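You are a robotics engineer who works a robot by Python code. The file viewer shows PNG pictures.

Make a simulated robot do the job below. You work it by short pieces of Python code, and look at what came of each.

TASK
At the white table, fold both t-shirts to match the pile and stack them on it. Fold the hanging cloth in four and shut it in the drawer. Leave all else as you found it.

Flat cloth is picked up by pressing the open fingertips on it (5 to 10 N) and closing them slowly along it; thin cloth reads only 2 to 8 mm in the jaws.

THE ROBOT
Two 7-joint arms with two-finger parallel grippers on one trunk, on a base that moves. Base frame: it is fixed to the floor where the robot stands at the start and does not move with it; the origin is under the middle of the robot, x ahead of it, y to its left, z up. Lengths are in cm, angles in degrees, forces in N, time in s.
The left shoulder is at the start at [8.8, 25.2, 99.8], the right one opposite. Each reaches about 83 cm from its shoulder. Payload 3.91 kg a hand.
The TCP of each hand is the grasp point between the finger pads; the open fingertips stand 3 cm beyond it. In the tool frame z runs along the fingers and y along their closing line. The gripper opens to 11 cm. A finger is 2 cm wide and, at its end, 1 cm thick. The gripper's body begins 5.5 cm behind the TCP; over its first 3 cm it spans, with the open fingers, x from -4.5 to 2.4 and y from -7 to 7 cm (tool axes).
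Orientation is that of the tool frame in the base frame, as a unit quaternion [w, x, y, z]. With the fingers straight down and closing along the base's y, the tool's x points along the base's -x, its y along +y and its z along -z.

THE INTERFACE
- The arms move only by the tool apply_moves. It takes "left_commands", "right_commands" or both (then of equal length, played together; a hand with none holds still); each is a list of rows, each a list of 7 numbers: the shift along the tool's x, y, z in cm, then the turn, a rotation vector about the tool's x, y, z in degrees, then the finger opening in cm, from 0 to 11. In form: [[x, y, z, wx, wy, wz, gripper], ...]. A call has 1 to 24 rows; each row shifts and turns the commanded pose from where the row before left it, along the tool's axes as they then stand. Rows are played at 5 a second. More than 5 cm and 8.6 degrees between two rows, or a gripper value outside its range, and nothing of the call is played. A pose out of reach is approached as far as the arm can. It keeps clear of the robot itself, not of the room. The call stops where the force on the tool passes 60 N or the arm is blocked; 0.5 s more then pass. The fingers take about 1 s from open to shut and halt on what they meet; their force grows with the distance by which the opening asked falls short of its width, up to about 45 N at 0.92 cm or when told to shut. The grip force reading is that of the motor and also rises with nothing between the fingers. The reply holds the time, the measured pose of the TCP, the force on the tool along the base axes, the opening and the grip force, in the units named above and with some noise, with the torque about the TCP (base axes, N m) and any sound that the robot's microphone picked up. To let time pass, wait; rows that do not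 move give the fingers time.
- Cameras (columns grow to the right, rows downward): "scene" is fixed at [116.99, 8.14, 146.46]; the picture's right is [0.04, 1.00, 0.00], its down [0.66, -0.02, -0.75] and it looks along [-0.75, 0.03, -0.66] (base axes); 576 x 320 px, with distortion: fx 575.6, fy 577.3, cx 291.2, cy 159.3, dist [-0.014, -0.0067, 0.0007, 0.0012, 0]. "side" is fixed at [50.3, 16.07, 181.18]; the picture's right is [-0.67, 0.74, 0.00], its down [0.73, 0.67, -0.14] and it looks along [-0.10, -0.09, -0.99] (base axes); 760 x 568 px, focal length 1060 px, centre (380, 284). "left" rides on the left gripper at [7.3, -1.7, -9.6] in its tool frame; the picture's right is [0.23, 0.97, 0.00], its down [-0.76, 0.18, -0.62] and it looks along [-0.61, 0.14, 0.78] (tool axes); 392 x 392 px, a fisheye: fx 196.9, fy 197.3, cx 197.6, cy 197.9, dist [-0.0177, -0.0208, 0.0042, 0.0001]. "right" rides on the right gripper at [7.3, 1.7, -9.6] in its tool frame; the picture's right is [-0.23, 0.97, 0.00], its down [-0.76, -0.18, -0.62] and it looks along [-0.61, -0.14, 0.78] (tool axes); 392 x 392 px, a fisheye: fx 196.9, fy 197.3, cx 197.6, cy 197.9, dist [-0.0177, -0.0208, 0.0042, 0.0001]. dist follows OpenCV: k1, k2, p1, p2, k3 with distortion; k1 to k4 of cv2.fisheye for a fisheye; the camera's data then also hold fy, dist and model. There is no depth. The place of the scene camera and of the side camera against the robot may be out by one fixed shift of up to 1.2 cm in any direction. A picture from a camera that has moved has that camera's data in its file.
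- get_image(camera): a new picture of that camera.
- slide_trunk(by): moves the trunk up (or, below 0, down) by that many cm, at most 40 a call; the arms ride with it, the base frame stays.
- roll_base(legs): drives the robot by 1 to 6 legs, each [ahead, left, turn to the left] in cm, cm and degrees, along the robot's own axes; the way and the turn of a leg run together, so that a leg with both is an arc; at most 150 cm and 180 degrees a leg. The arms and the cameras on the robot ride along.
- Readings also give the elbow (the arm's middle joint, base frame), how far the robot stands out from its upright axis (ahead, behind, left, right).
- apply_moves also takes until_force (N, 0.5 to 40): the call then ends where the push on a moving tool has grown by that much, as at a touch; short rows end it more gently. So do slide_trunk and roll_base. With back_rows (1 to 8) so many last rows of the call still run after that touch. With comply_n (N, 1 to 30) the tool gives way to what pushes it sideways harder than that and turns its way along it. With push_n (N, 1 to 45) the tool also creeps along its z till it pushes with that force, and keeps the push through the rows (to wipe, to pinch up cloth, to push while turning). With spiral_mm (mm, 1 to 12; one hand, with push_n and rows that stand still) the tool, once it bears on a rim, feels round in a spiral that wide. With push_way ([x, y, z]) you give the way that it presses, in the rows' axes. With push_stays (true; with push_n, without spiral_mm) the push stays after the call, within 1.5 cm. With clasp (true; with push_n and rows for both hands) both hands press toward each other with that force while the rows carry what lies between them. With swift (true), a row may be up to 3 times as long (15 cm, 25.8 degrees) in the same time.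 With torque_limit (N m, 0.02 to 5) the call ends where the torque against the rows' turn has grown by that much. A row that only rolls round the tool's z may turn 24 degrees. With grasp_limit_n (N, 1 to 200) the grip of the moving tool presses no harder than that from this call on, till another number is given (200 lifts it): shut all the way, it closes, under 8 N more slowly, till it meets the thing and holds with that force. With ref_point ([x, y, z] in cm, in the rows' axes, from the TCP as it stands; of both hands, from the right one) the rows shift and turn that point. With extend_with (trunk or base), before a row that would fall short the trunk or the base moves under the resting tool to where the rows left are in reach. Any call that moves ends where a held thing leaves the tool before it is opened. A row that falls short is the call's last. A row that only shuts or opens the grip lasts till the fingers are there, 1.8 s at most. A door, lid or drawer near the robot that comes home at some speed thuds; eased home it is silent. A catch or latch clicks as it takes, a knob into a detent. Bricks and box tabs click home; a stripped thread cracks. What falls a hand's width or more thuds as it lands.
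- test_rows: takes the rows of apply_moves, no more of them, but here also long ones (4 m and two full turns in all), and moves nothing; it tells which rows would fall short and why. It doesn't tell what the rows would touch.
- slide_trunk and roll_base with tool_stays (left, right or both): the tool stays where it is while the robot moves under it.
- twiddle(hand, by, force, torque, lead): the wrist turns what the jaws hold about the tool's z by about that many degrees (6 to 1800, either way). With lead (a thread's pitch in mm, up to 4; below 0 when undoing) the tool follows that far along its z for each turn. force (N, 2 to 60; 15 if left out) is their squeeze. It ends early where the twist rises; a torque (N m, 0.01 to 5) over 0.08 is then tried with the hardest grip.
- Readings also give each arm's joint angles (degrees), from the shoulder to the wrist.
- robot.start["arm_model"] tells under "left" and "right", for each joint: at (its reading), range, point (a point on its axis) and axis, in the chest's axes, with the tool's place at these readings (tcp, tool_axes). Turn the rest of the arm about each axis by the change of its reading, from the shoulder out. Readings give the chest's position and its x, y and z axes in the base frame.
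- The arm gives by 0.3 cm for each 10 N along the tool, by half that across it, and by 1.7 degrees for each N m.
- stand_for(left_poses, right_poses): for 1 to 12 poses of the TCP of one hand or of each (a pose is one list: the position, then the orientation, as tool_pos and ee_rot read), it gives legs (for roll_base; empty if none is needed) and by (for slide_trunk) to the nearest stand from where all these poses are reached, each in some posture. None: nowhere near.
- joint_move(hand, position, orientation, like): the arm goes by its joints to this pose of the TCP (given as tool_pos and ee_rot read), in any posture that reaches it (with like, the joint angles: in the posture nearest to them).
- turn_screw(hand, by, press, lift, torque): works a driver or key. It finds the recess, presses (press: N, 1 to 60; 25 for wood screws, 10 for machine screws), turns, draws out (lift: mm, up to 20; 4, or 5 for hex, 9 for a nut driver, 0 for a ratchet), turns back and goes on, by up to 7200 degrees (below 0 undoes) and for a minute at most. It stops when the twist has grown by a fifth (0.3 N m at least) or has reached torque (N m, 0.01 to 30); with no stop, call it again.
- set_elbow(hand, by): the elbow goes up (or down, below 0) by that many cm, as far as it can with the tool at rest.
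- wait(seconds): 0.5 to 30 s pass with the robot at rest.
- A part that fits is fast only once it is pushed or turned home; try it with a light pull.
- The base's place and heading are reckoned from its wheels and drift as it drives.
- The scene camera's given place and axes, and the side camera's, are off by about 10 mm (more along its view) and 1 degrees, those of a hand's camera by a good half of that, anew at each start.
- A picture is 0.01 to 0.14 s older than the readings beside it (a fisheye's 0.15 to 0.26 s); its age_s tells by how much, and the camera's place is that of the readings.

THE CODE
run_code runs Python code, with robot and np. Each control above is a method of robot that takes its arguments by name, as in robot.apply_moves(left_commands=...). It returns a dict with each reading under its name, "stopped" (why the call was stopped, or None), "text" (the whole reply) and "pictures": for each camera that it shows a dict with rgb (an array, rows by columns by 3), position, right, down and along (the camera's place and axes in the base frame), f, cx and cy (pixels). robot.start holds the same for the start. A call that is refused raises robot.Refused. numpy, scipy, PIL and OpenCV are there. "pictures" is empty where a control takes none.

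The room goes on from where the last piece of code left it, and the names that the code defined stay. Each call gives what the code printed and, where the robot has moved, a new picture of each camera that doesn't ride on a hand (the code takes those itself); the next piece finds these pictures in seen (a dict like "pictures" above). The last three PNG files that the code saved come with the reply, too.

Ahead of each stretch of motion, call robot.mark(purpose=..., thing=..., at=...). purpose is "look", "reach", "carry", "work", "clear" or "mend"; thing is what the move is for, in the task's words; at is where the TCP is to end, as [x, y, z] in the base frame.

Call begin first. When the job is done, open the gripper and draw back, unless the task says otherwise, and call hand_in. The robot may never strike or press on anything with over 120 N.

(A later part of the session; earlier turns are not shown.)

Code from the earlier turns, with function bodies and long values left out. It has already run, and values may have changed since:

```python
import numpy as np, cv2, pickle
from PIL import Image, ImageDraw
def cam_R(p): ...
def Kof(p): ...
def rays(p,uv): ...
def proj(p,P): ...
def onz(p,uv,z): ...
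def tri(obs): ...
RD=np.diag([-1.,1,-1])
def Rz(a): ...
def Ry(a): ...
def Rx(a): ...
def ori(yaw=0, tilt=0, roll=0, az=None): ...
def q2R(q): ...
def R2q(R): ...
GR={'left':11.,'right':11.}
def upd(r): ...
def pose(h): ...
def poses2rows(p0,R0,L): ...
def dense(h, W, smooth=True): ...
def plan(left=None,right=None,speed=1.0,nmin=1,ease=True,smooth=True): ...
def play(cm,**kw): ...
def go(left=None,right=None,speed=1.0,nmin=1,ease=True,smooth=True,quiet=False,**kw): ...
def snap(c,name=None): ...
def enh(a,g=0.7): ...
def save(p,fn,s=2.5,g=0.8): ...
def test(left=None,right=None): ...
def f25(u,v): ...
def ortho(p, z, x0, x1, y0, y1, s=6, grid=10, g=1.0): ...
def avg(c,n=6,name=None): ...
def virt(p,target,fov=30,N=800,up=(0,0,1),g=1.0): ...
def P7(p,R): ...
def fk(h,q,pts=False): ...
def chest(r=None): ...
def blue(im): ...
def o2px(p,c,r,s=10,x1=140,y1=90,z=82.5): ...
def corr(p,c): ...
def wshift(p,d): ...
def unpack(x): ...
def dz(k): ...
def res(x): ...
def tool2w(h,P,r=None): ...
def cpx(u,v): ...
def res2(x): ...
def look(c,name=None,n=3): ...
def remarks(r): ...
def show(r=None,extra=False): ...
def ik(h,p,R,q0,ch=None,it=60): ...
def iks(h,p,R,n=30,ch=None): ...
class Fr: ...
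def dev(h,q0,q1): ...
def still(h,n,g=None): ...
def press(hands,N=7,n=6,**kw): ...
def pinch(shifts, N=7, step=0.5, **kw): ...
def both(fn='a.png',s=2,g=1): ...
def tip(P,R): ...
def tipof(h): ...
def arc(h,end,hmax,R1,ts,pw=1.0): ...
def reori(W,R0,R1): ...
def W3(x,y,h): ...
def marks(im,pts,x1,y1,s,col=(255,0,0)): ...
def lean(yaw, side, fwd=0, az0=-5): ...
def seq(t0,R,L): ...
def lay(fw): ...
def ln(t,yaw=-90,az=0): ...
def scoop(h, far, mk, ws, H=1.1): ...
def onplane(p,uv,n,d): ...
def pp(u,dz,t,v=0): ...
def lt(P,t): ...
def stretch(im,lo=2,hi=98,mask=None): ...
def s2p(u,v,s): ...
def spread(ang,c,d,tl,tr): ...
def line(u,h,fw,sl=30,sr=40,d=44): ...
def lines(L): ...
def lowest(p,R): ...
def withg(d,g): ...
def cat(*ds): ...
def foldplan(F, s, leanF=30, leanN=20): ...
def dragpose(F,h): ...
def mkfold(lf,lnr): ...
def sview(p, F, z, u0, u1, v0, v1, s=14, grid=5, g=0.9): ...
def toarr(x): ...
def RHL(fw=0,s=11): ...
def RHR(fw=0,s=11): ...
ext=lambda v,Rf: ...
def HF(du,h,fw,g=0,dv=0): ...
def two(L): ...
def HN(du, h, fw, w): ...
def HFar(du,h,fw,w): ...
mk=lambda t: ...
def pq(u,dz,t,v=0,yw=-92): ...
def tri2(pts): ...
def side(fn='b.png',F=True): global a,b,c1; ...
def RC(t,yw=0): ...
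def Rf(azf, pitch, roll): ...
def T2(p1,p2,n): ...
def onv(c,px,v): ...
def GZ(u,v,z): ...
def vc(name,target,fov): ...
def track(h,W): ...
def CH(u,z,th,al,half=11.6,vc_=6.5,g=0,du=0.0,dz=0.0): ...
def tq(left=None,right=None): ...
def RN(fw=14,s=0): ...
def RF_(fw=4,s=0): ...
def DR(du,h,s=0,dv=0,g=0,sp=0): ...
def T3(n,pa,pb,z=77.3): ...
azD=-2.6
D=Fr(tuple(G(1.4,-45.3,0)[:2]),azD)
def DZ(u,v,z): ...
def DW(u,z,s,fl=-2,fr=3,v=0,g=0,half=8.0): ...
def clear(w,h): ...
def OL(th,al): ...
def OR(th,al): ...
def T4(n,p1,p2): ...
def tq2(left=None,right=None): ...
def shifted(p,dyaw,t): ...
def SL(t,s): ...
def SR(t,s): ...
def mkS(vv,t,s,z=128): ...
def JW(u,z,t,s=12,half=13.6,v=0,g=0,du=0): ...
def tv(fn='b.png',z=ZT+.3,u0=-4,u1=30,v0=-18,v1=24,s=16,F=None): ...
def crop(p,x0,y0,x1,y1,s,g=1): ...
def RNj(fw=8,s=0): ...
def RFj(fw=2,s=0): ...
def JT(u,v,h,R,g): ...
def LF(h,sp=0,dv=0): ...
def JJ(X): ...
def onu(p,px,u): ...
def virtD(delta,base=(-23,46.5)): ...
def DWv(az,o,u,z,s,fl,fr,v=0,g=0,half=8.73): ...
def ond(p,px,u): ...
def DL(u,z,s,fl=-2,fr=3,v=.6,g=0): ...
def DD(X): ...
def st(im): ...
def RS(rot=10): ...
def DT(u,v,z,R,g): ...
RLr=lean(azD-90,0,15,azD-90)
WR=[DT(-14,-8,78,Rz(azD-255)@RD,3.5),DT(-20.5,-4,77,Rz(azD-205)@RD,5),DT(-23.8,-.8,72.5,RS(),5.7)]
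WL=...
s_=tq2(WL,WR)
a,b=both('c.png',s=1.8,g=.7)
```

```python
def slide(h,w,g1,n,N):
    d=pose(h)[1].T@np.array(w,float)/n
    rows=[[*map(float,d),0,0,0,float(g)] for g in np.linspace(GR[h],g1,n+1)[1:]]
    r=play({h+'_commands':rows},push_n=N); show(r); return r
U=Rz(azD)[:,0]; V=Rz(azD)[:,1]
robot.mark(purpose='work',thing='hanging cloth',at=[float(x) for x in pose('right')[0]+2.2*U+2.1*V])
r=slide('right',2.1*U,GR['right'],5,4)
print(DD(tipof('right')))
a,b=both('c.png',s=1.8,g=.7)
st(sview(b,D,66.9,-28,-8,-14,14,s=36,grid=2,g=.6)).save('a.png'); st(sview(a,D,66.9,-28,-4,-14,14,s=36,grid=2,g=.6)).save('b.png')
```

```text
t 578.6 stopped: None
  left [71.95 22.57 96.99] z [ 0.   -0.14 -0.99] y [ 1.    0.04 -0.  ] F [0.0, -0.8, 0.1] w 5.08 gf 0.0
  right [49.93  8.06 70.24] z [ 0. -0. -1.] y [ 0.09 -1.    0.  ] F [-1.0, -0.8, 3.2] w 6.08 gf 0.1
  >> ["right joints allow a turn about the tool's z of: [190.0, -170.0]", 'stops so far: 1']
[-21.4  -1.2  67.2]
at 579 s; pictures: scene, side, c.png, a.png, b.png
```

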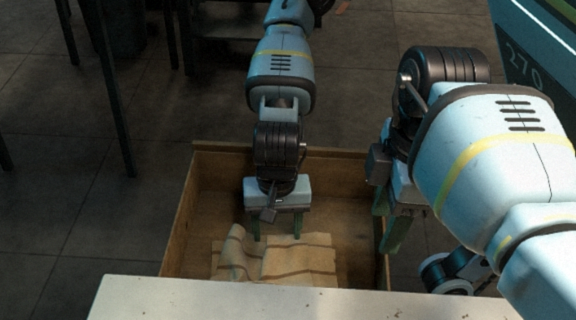

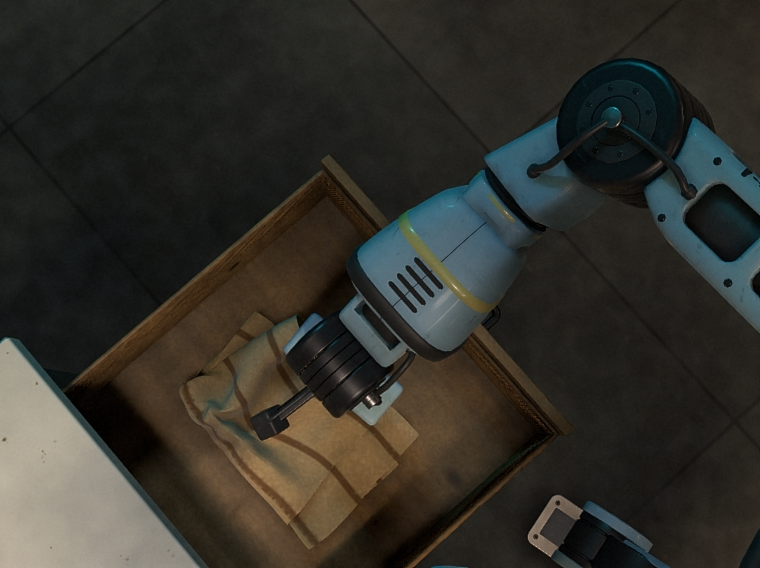

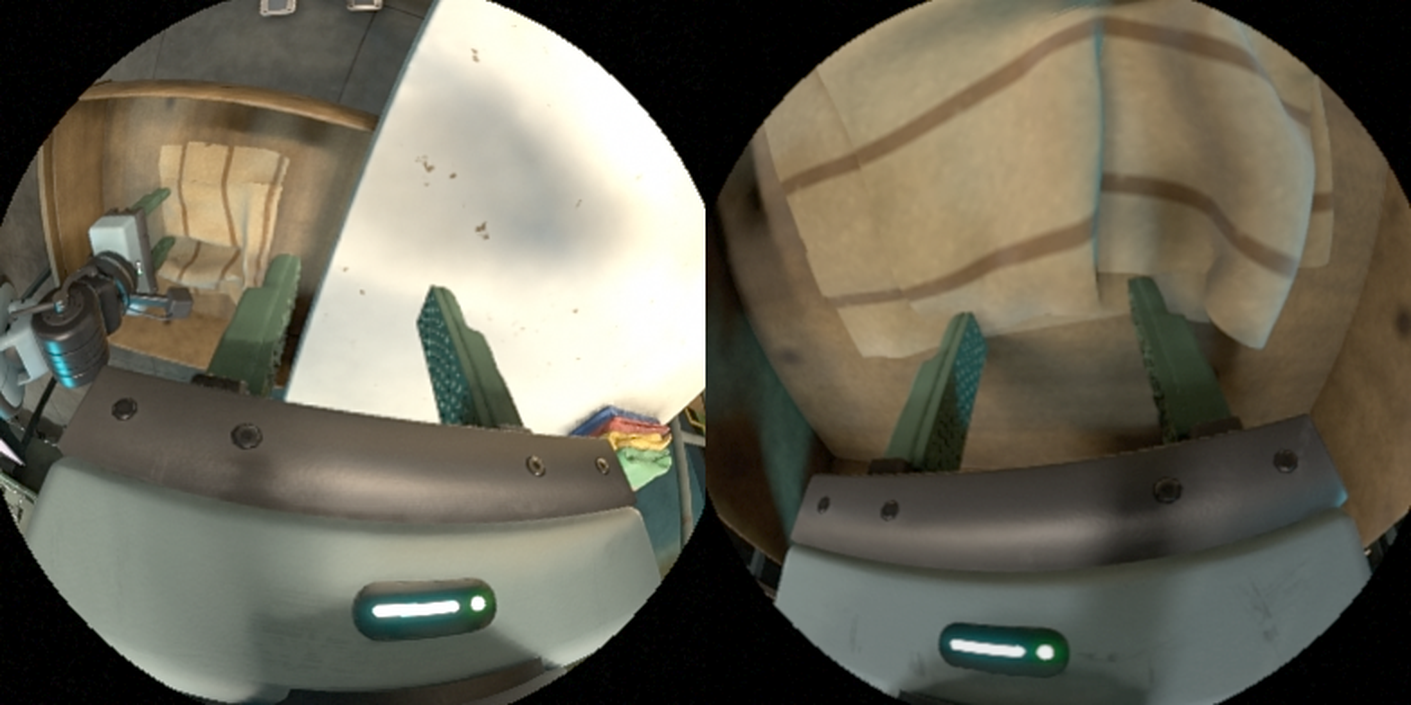

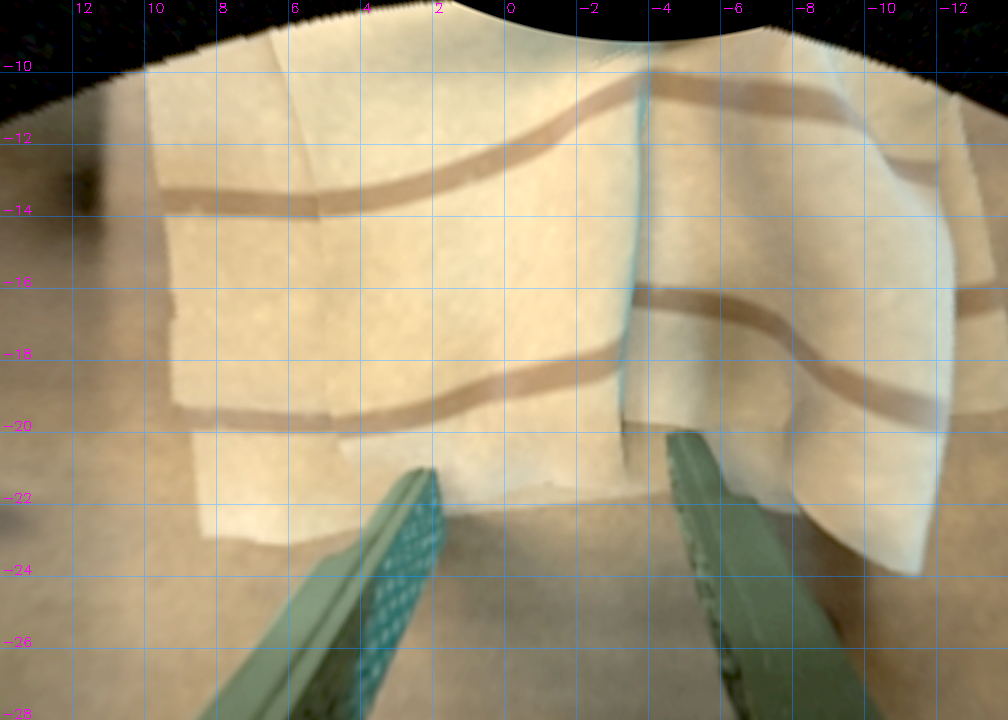

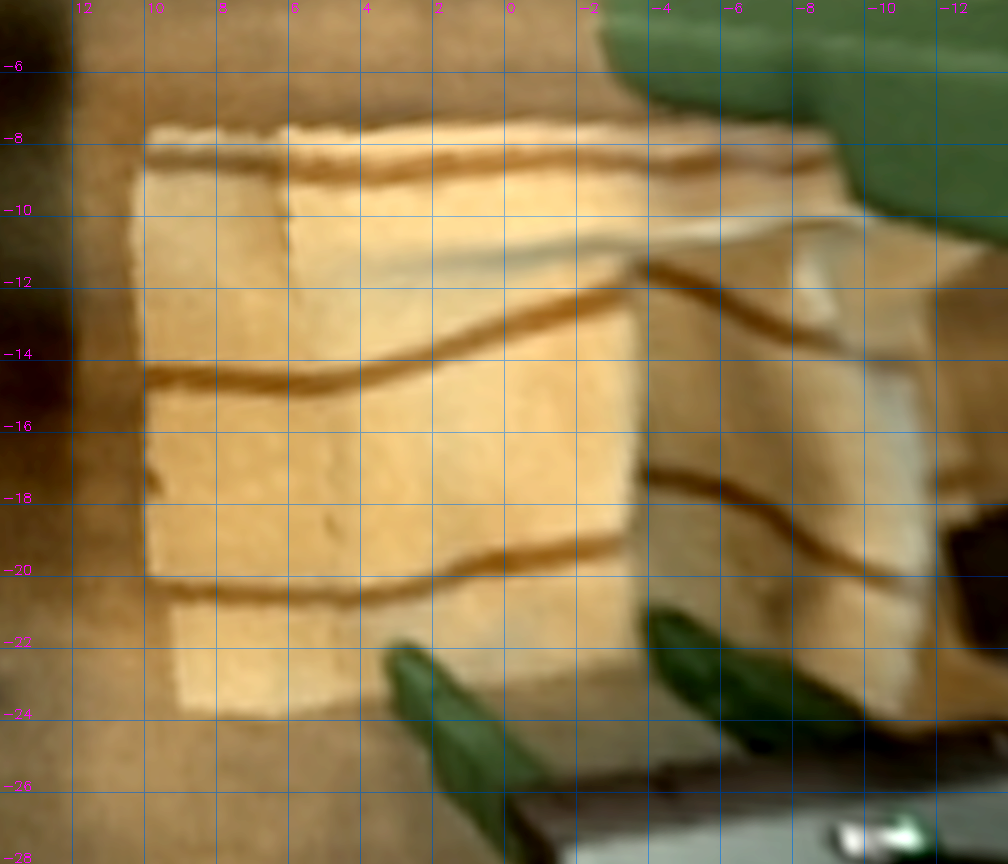

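```python
Y=-pose('right')[1][:,1]; Y[2]=0; print(Y)
GR['right']=6.2
r=slide('right',2.15*Y+.3*U,10.5,5,4)
print(DD(tipof('right')))
a,b=both('c.png',s=1.8,g=.7)
st(sview(b,D,66.9,-28,-8,-14,14,s=36,grid=2,g=.6)).save('a.png'); st(sview(a,D,66.9,-28,-4,-14,14,s=36,grid=2,g=.6)).save('b.png')
```

```text
[-0.09  1.    0.  ]
t 580.1 stopped: None
  left [71.96 22.57 96.98] z [ 0.   -0.14 -0.99] y [ 1.    0.05 -0.  ] F [0.0, -0.9, 0.1] w 5.08 gf 0.1
  right [50.07 10.03 70.23] z [ 0.  0. -1.] y [ 0.09 -1.    0.  ] F [-0.2, -2.0, 4.7] w 10.45 gf 0.0
  >> ["right joints allow a turn about the tool's z of: [220.0, -170.0]", 'stops so far: 1']
[-21.3   0.8  67.2]
at 580 s; pictures: scene, side, c.png, a.png, b.png
```

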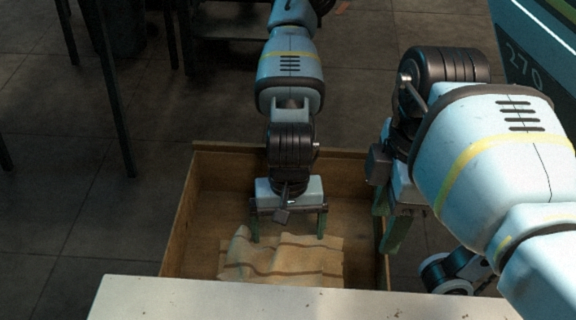

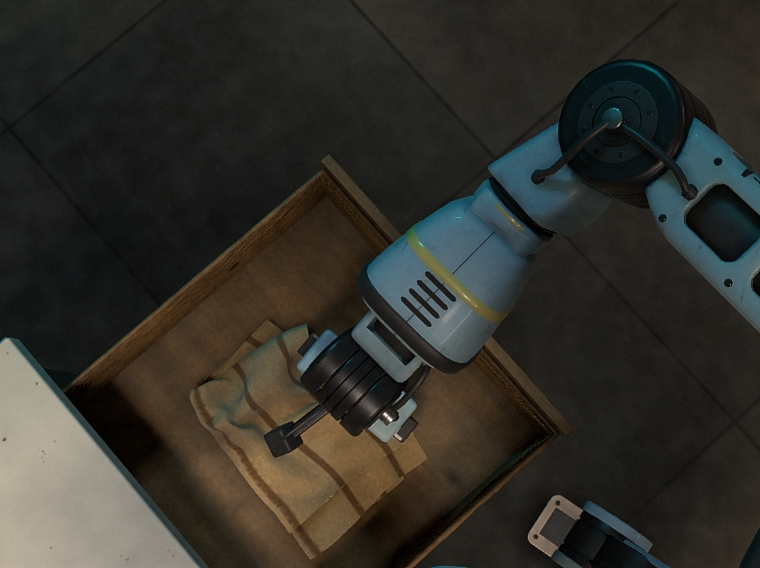

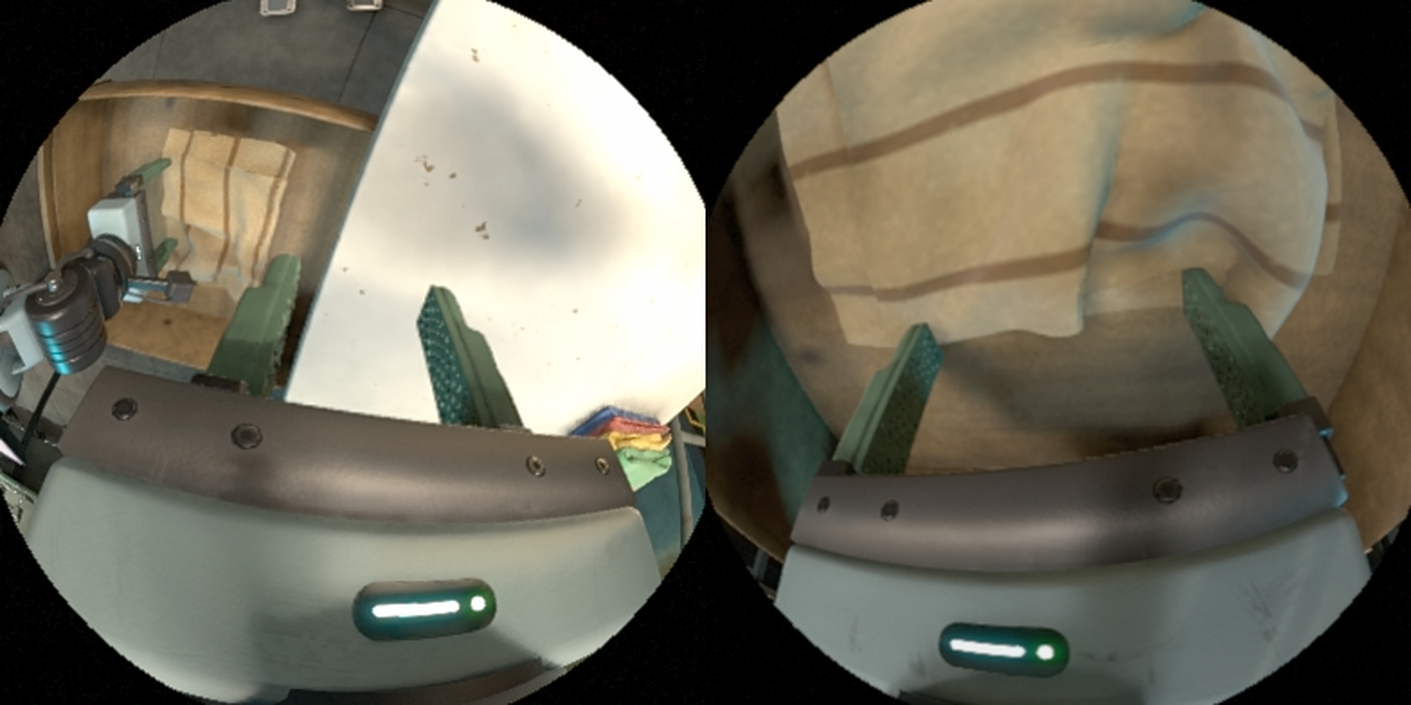

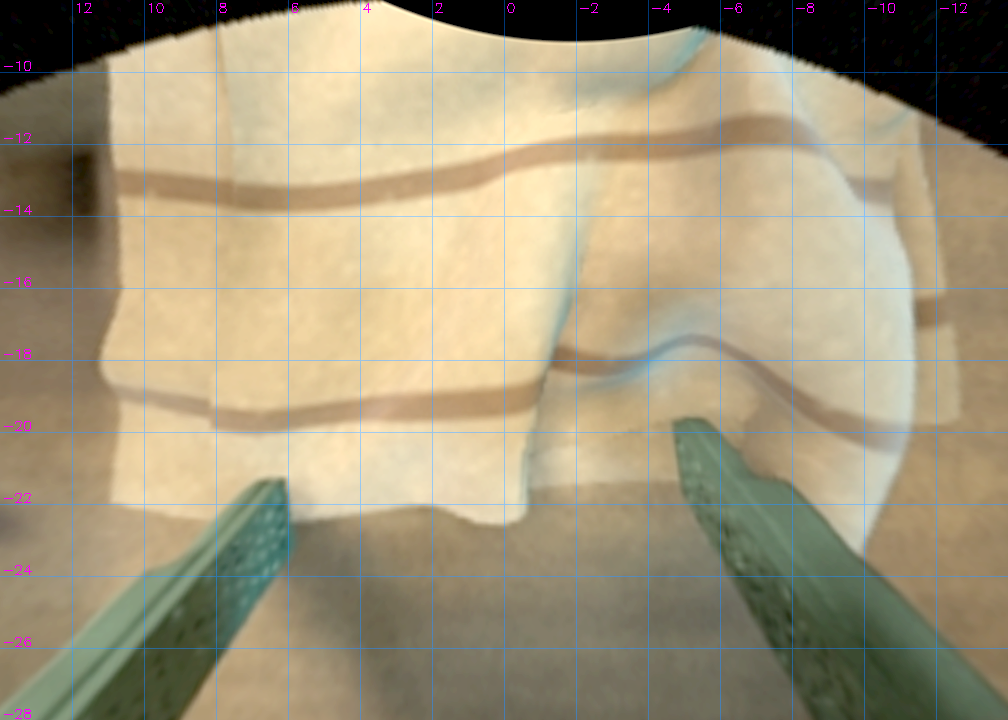

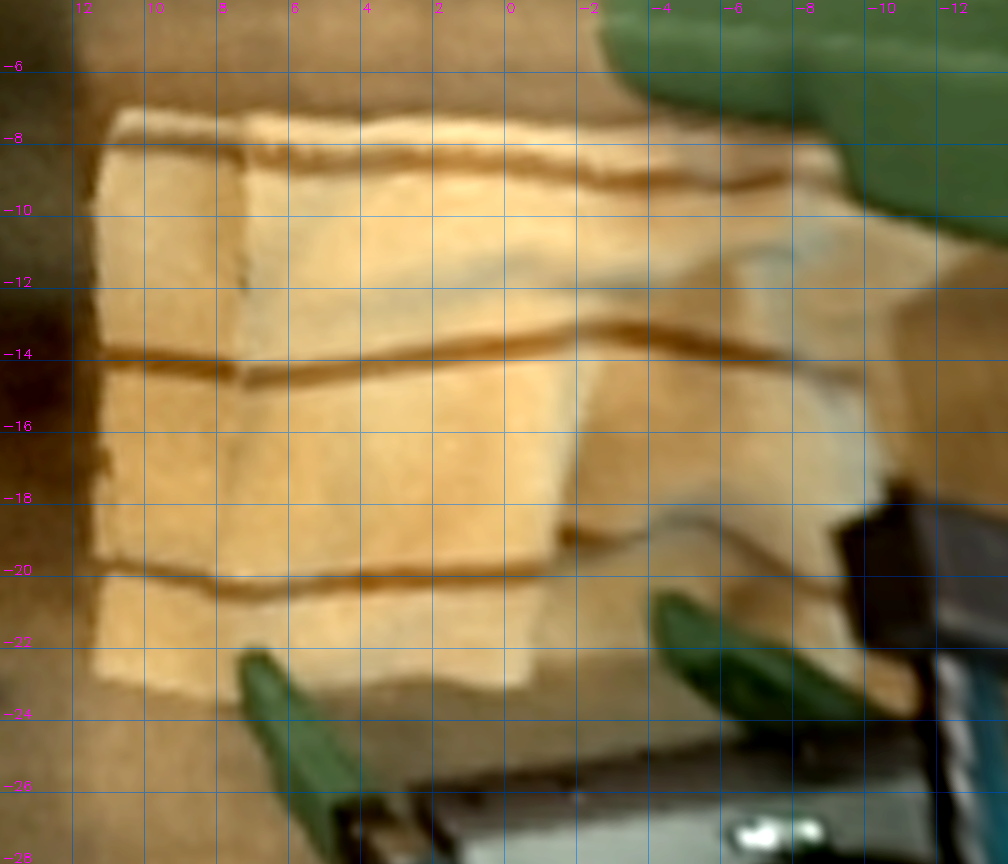

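```python
w=DT(-22.5,.5,76,RS(8),10.5)
robot.mark(purpose='clear',thing='hanging cloth',at=[float(x) for x in w[0]])
r=go(None,[DT(-21.3,.8,69.5,RS(8),10.5),w],speed=.4)
a,b=look('left',n=6),look('right',n=8); ps=look('side',n=6); pc=look('scene',n=6)
st(sview(b,D,67.2,-27,-4,-15,15,s=36,grid=2,g=.6)).save('a.png'); st(crop(ps,170,290,460,568,4,.6)).save('b.png'); st(crop(pc,190,200,370,300,6,.6)).save('c.png')
```

```text
t 581.5 stopped: None
  left [71.96 22.56 96.98] z [ 0.   -0.14 -0.99] y [ 1.    0.05 -0.  ] F [-0.1, -1.1, 0.4] w 5.08 gf 0.2
  right [48.79 10.01 78.82] z [-0.  0. -1.] y [ 0.09 -1.   -0.  ] F [-0.1, -0.3, 0.2] w 10.45 gf 0.2
  >> ["right joints allow a turn about the tool's z of: [180.0, -170.0]", 'stops so far: 1']
at 581 s; pictures: scene, side, a.png, b.png, c.png
```

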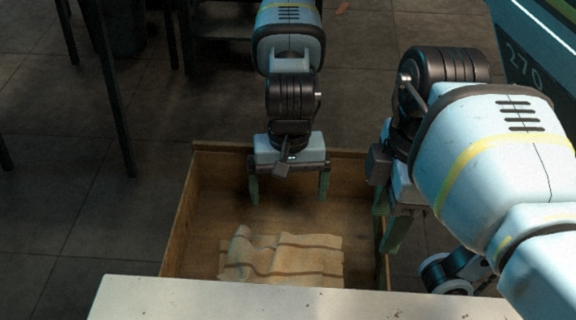

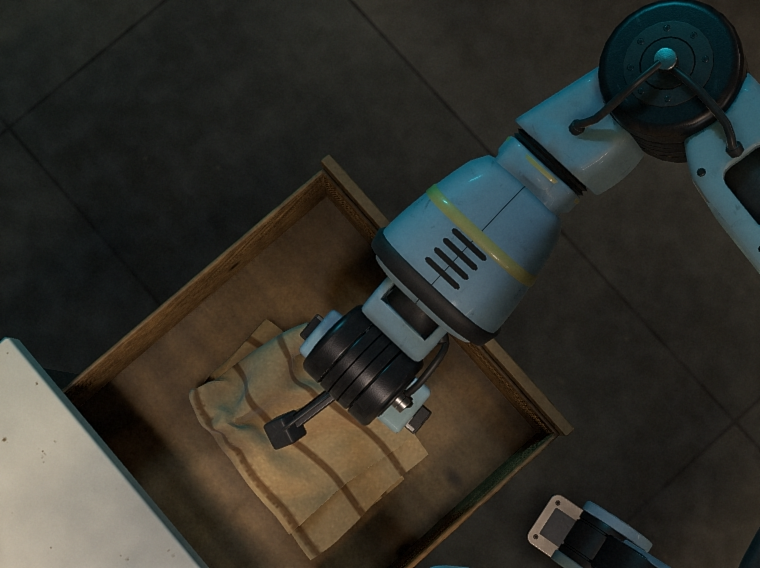

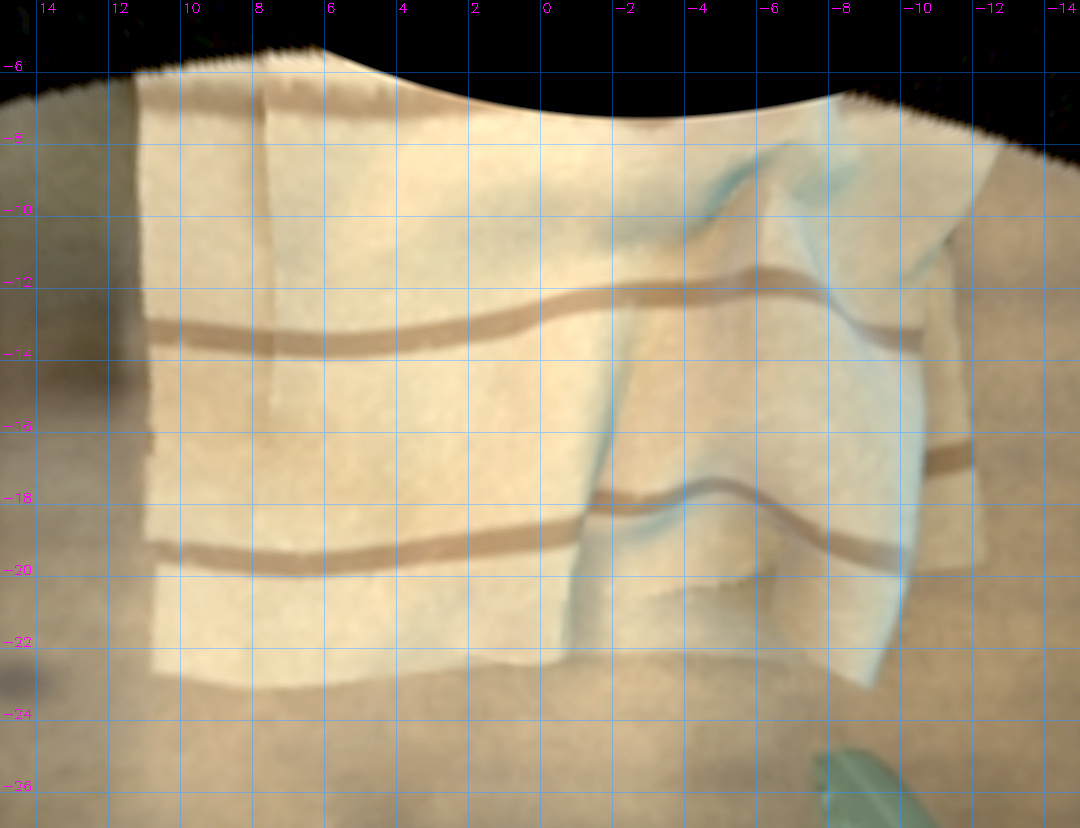

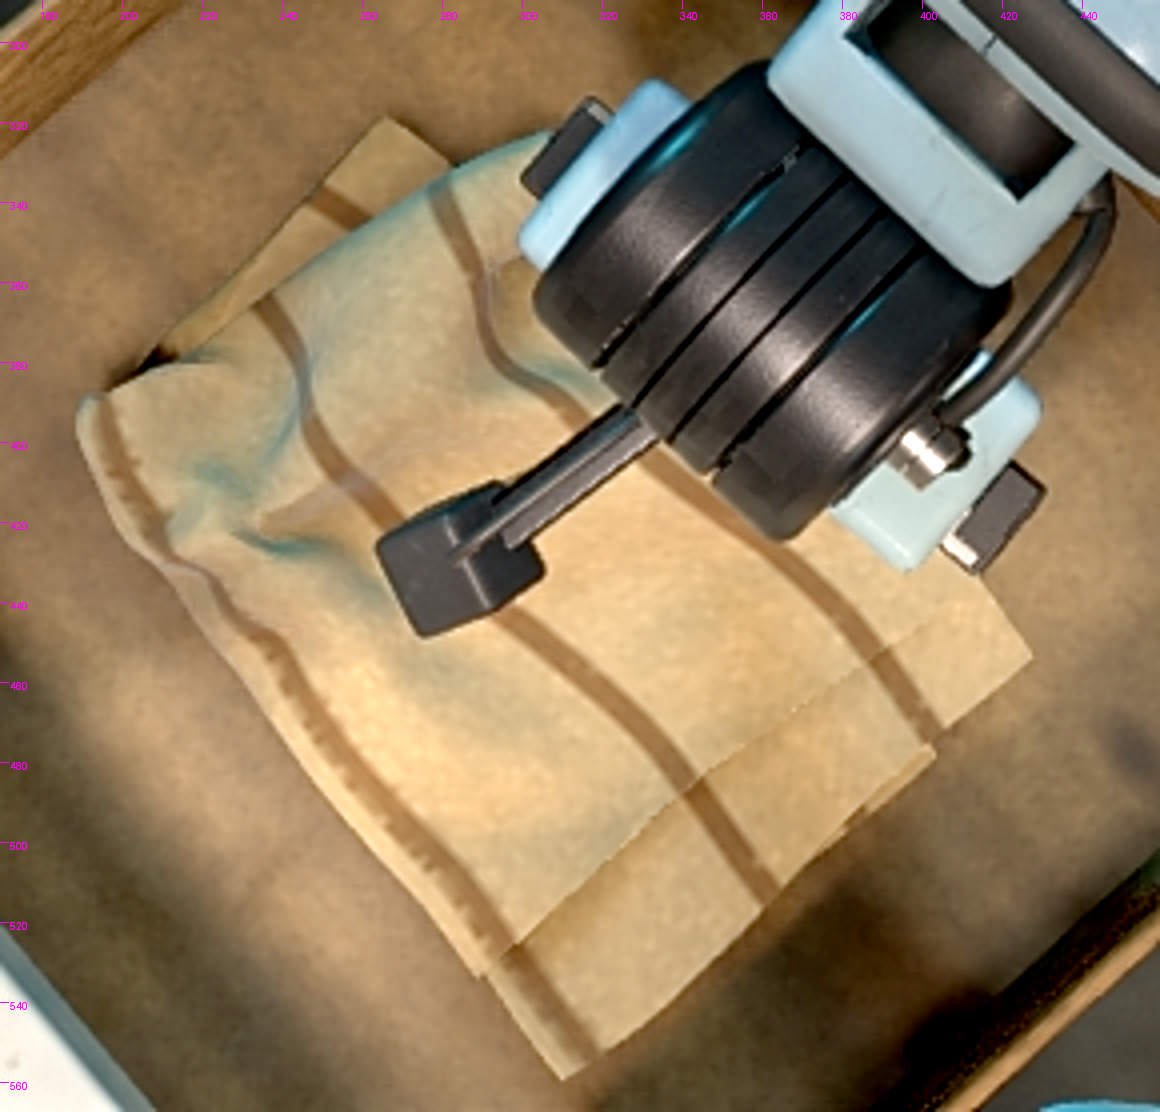

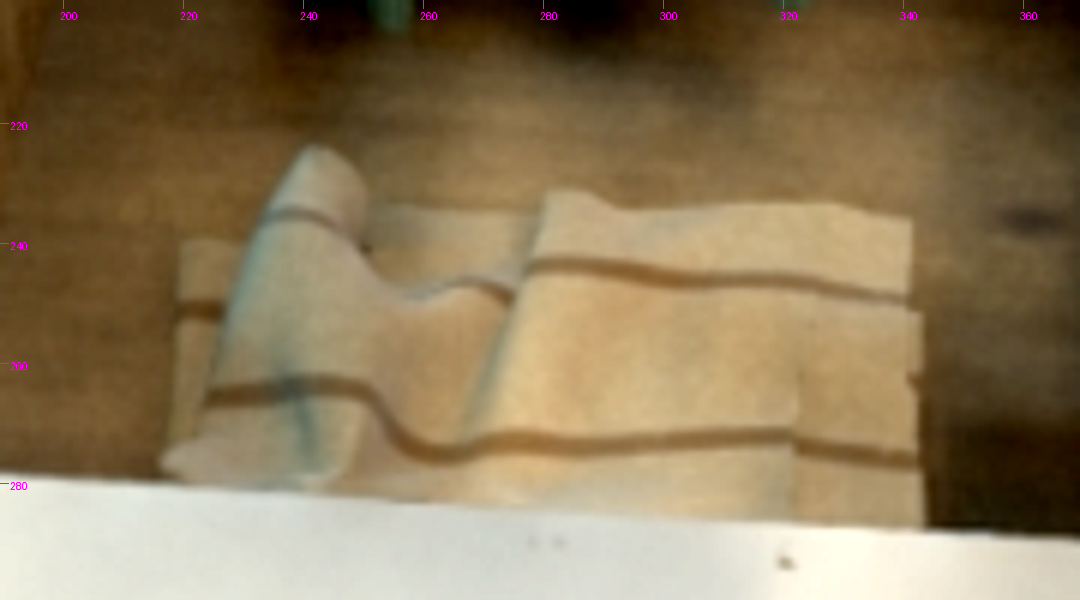

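```python
def RLd(fl=0,s=0): return lean(azD-90,s,fl,azD-90)
def RRd(fr=3,s=0): return lean(azD-270,s,fr,azD-90)
WR=[DT(-20,-6,77,Rz(azD-205)@RD,6),DT(-18,-10.3,76,lean(azD-245,0,2,azD-90),2),DT(-17.3,-11.2,72,RRd(),0)]
WL=[DT(-6,13,92,lean(azD-88,0,5,azD-90),4),DT(-17,8,84,RLd(2),2),DT(-23,4.6,72,RLd(0),0)]
ER=[DT(-17.3,-11.2,67,RRd(),0)]*2; EL=[DT(-23,4.5,67,RLd(0),0),DT(-20.5,4.5,67,RLd(0),0)]
print(tq2(WL+EL,WR+ER))
for w in WR+ER[:1]: print('R',clear(w,'right'))
for w in WL+EL[:1]: print('L',clear(w,'left'))
X,e=tri([(b,tuple(proj(b,DZ(-19.6,-9.6,67.2))[0])),(pc,(238,235))]); print(DD(X),e)
```

```text
every row is in reach
R [(87.3, -17.3, -10.7, 14.0), (85.5, -27.0, -14.9, 13.4)]
R [(86.4, -19.8, -13.0, 20.6), (84.2, -26.2, -10.6, 15.1)]
R [(82.5, -21.6, -16.4, 20.4), (80.3, -24.3, -10.3, 13.2)]
R [(77.5, -21.6, -16.4, 20.4), (75.3, -24.3, -10.3, 13.2)]
L [(101.4, -10.6, -5.3, 24.1), (100.2, -13.1, 1.2, 16.6)]
L [(94.0, -21.3, -16.1, 18.3), (92.4, -24.0, -10.0, 10.8)]
L [(82.3, -27.3, -22.1, 14.4), (80.5, -30.0, -16.0, 7.0)]
L [(77.3, -27.3, -22.1, 14.3), (75.5, -30.0, -16.0, 6.9)]
[-18.5  -7.5  72.5] [0.22, 0.22]
at 581 s; pictures: scene, side
```

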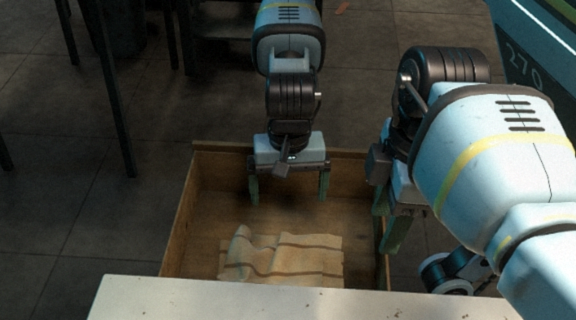

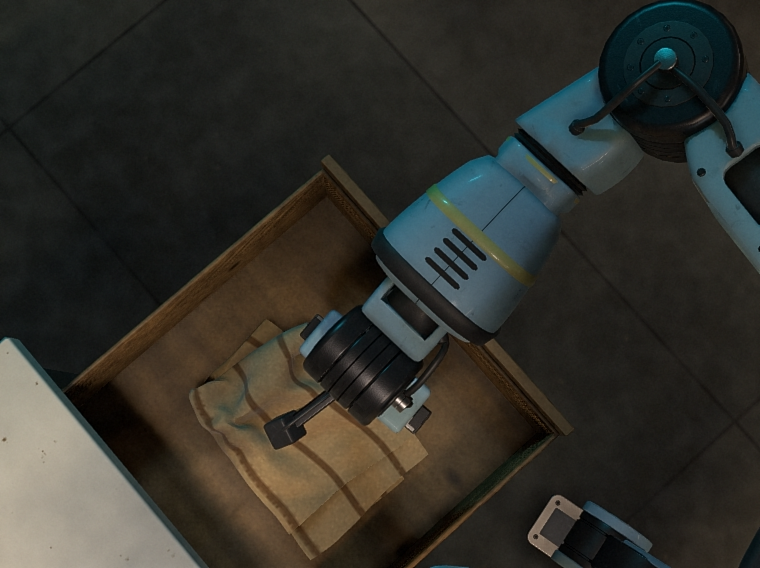

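```python
# tie the scene camera to the present frame by two floor-level points of the cloth
def onz(p,px,z):
    d=rays(p,np.array(px,float))[0]; o=np.array(p['position']); return o+d*(z-o[2])/d[2]
ref=[((341,236),DZ(-22.7,10.7,67.2)),((219.5,239.5),DZ(-19.7,-12.3,67.3))]
for px,X in ref: print(DD(onz(pc,px,X[2])),DD(X))
off=np.mean([X-onz(pc,px,X[2]) for px,X in ref],0); pc2=dict(pc); pc2['position']=np.array(pc['position'])+off
pairs={'stripe3 crest':((238,235),(-19.5,-9.0)),'tube tip':((242,224),(-23,-9.1)),'stripe2 crest':((238,263),(-13.3,-9.3)),'pleat':((281,232),(-22.3,-.6)),'pleat stripe':((279,243.5),(-18.8,-.9)),'flat':((320,246),(-19.6,7))}
for k,(px,(u,v)) in pairs.items():
    X,e=tri([(b,tuple(proj(b,DZ(u,v,67.2))[0])),(pc2,px)]); print(k,DD(X),e)
```

```text
[-23.3  10.3  67.2] [-22.7  10.7  67.2]
[-22.1 -11.6  67.3] [-19.7 -12.3  67.3]
stripe3 crest [-18.9  -7.9  70.4] [0.21, 0.21]
tube tip [-21.7  -7.7  70.4] [0.11, 0.11]
stripe2 crest [-13.5  -7.9  69.9] [0.24, 0.24]
pleat [-22.1  -0.7  67.8] [0.06, 0.06]
pleat stripe [-18.5  -0.9  68.9] [0.05, 0.05]
flat [-19.3   6.5  67.6] [0.34, 0.34]
at 581 s; pictures: none, as the robot has not moved
```

```python
robot.mark(purpose='reach',thing='hanging cloth',at=[float(x) for x in EL[0][0]])
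r=go(WL,WR,speed=.7)
a,b=look('left',n=6),look('right',n=6)
Image.fromarray(np.hstack([np.asarray(st(sview(a,D,67.1,-28,-4,-6,14,s=30,grid=2,g=.6))),np.asarray(st(sview(b,D,67.1,-28,-4,-16,4,s=30,grid=2,g=.5)))])).save('a.png')
both('c.png',s=1.8,g=.7)
print(DD(tipof('left')),DD(tipof('right')))
```

```text
t 585.6 stopped: None
  left [48.67 14.   74.87] z [ 0.  0. -1.] y [ 1.   -0.05  0.  ] F [-0.1, -1.3, 0.3] w 0.0 gf 34.9
  right [53.6  -2.11 75.05] z [-0.   -0.05 -1.  ] y [-1.    0.04  0.  ] F [-0.2, -0.5, 0.2] w 0.0 gf 32.3
  >> ["left joints allow a turn about the tool's z of: [240.0, -120.0]", "right joints allow a turn about the tool's z of: [100.0, -240.0]", 'stops so far: 1']
[-22.9   4.7  71.9] [-17.3 -11.3  72.1]
at 586 s; pictures: scene, side, a.png, c.png
```

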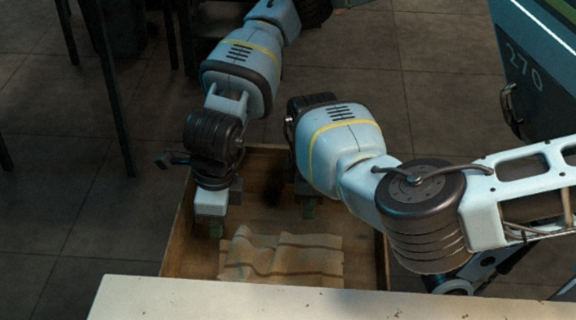

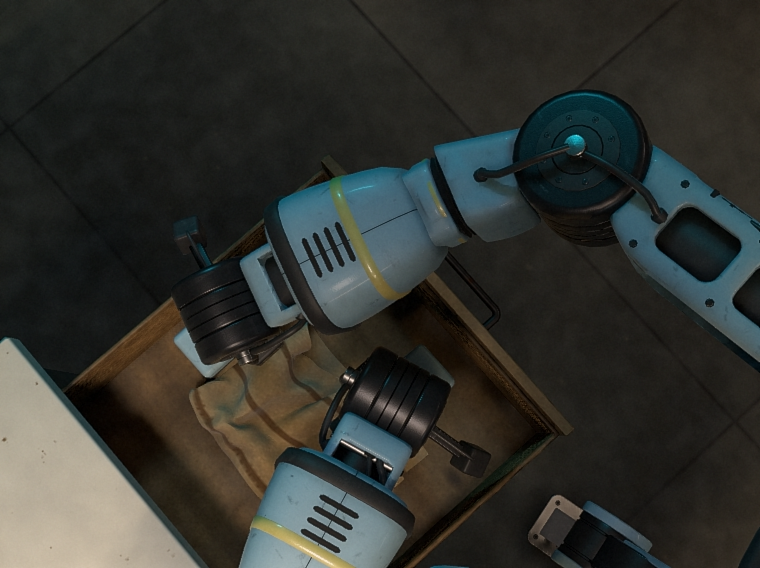

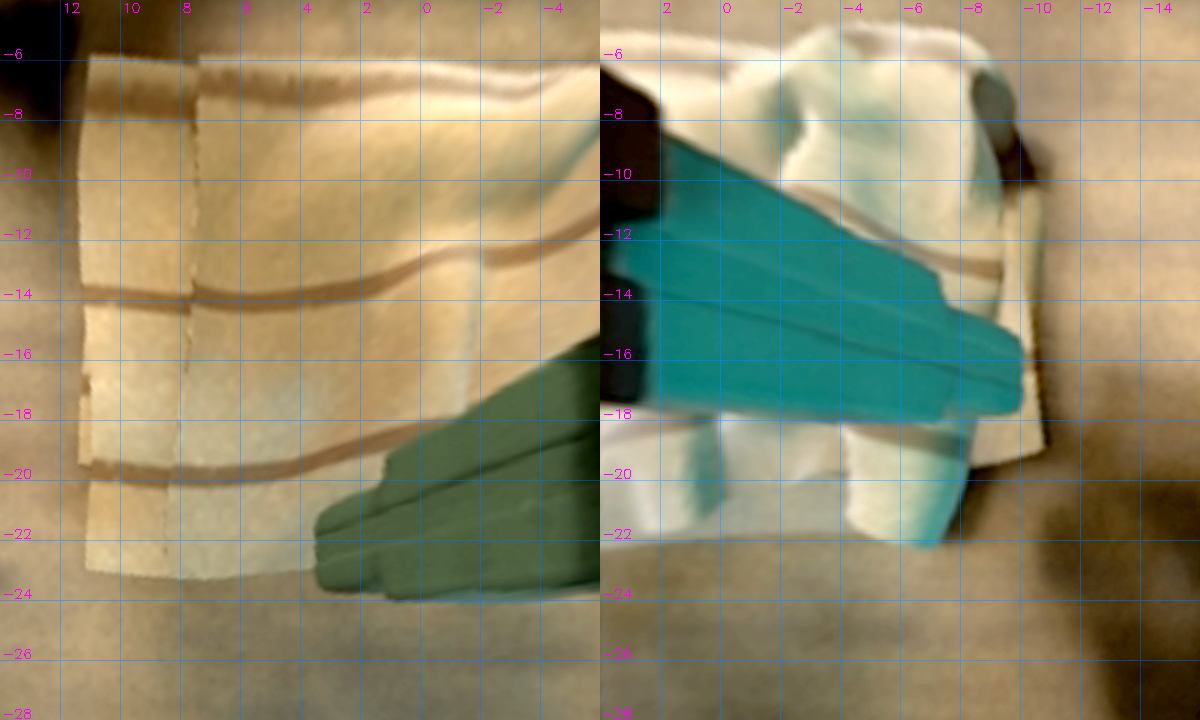

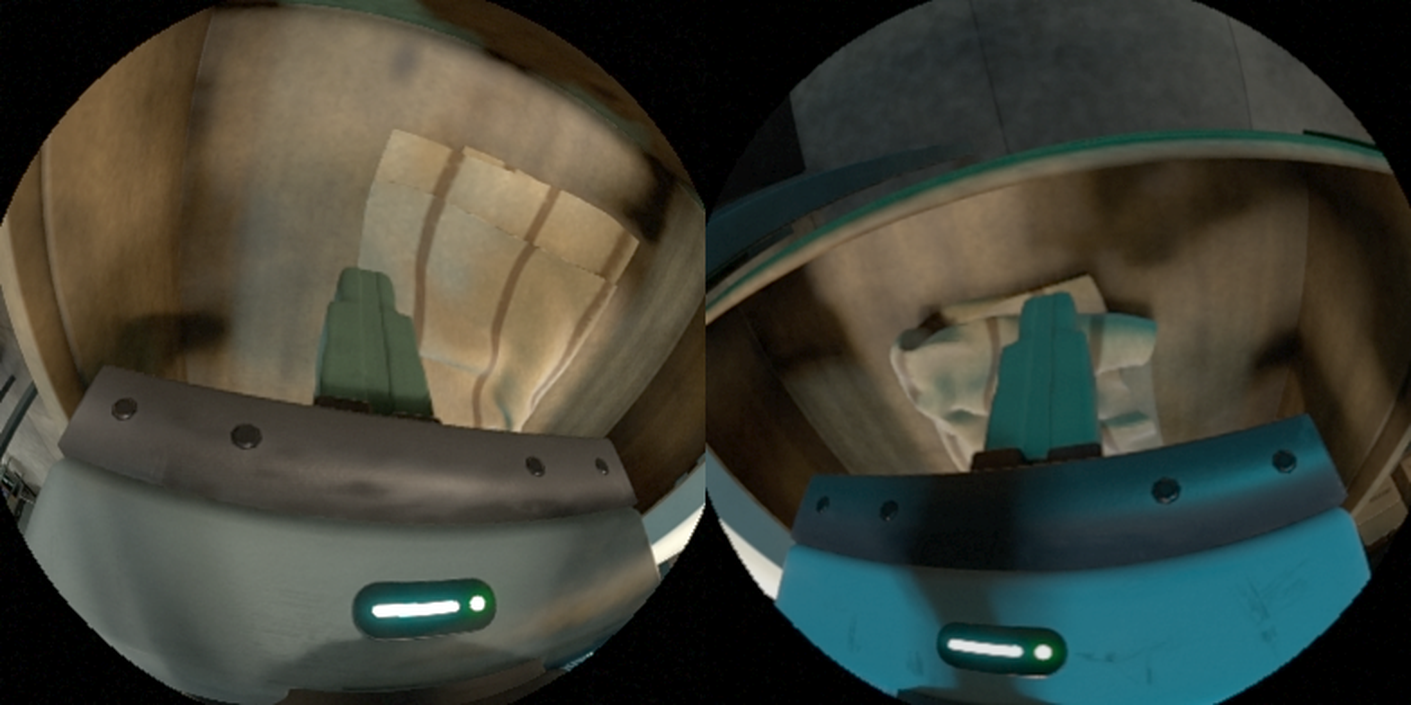

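```python
r=go([DT(-22.9,4.6,67.5,RLd(0),0)],[DT(-17.5,-10.75,67.7,RRd(),0)],speed=.35,until_force=6)
r=press(['left','right'],4,5)
print(DD(tipof('left')),DD(tipof('right')))
a,b=look('left',n=4),look('right',n=4)
Image.fromarray(np.hstack([np.asarray(st(sview(a,D,67.1,-28,-4,-6,14,s=30,grid=2,g=.6))),np.asarray(st(sview(b,D,67.1,-28,-4,-16,4,s=30,grid=2,g=.5)))])).save('a.png')
both('c.png',s=1.8,g=.7)
```

```text
t 587.8 stopped: None
  left [48.64 13.95 70.45] z [ 0.  0. -1.] y [ 1.   -0.05  0.  ] F [-0.1, -1.1, 0.3] w 0.0 gf 34.7
  right [53.38 -1.49 70.82] z [ 0.   -0.05 -1.  ] y [-1.    0.04 -0.  ] F [-0.5, -0.7, 2.9] w 0.0 gf 32.3
  >> ["left joints allow a turn about the tool's z of: [240.0, -120.0]", "right joints allow a turn about the tool's z of: [100.0, -240.0]", 'stops so far: 1']
t 589.1 stopped: None
  left [48.63 13.93 70.03] z [ 0.  0. -1.] y [ 1.   -0.04  0.  ] F [0.9, 0.2, 6.1] w 0.0 gf 35.1
  right [53.37 -1.51 70.43] z [-0.   -0.05 -1.  ] y [-1.    0.04  0.  ] F [0.0, -0.2, 0.7] w 0.0 gf 32.3
  >> ["left joints allow a turn about the tool's z of: [240.0, -120.0]", "right joints allow a turn about the tool's z of: [100.0, -240.0]", 'stops so far: 1']
[-23.    4.6  67. ] [-17.5 -10.7  67.4]
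at 589 s; pictures: scene, side, a.png, c.png
```

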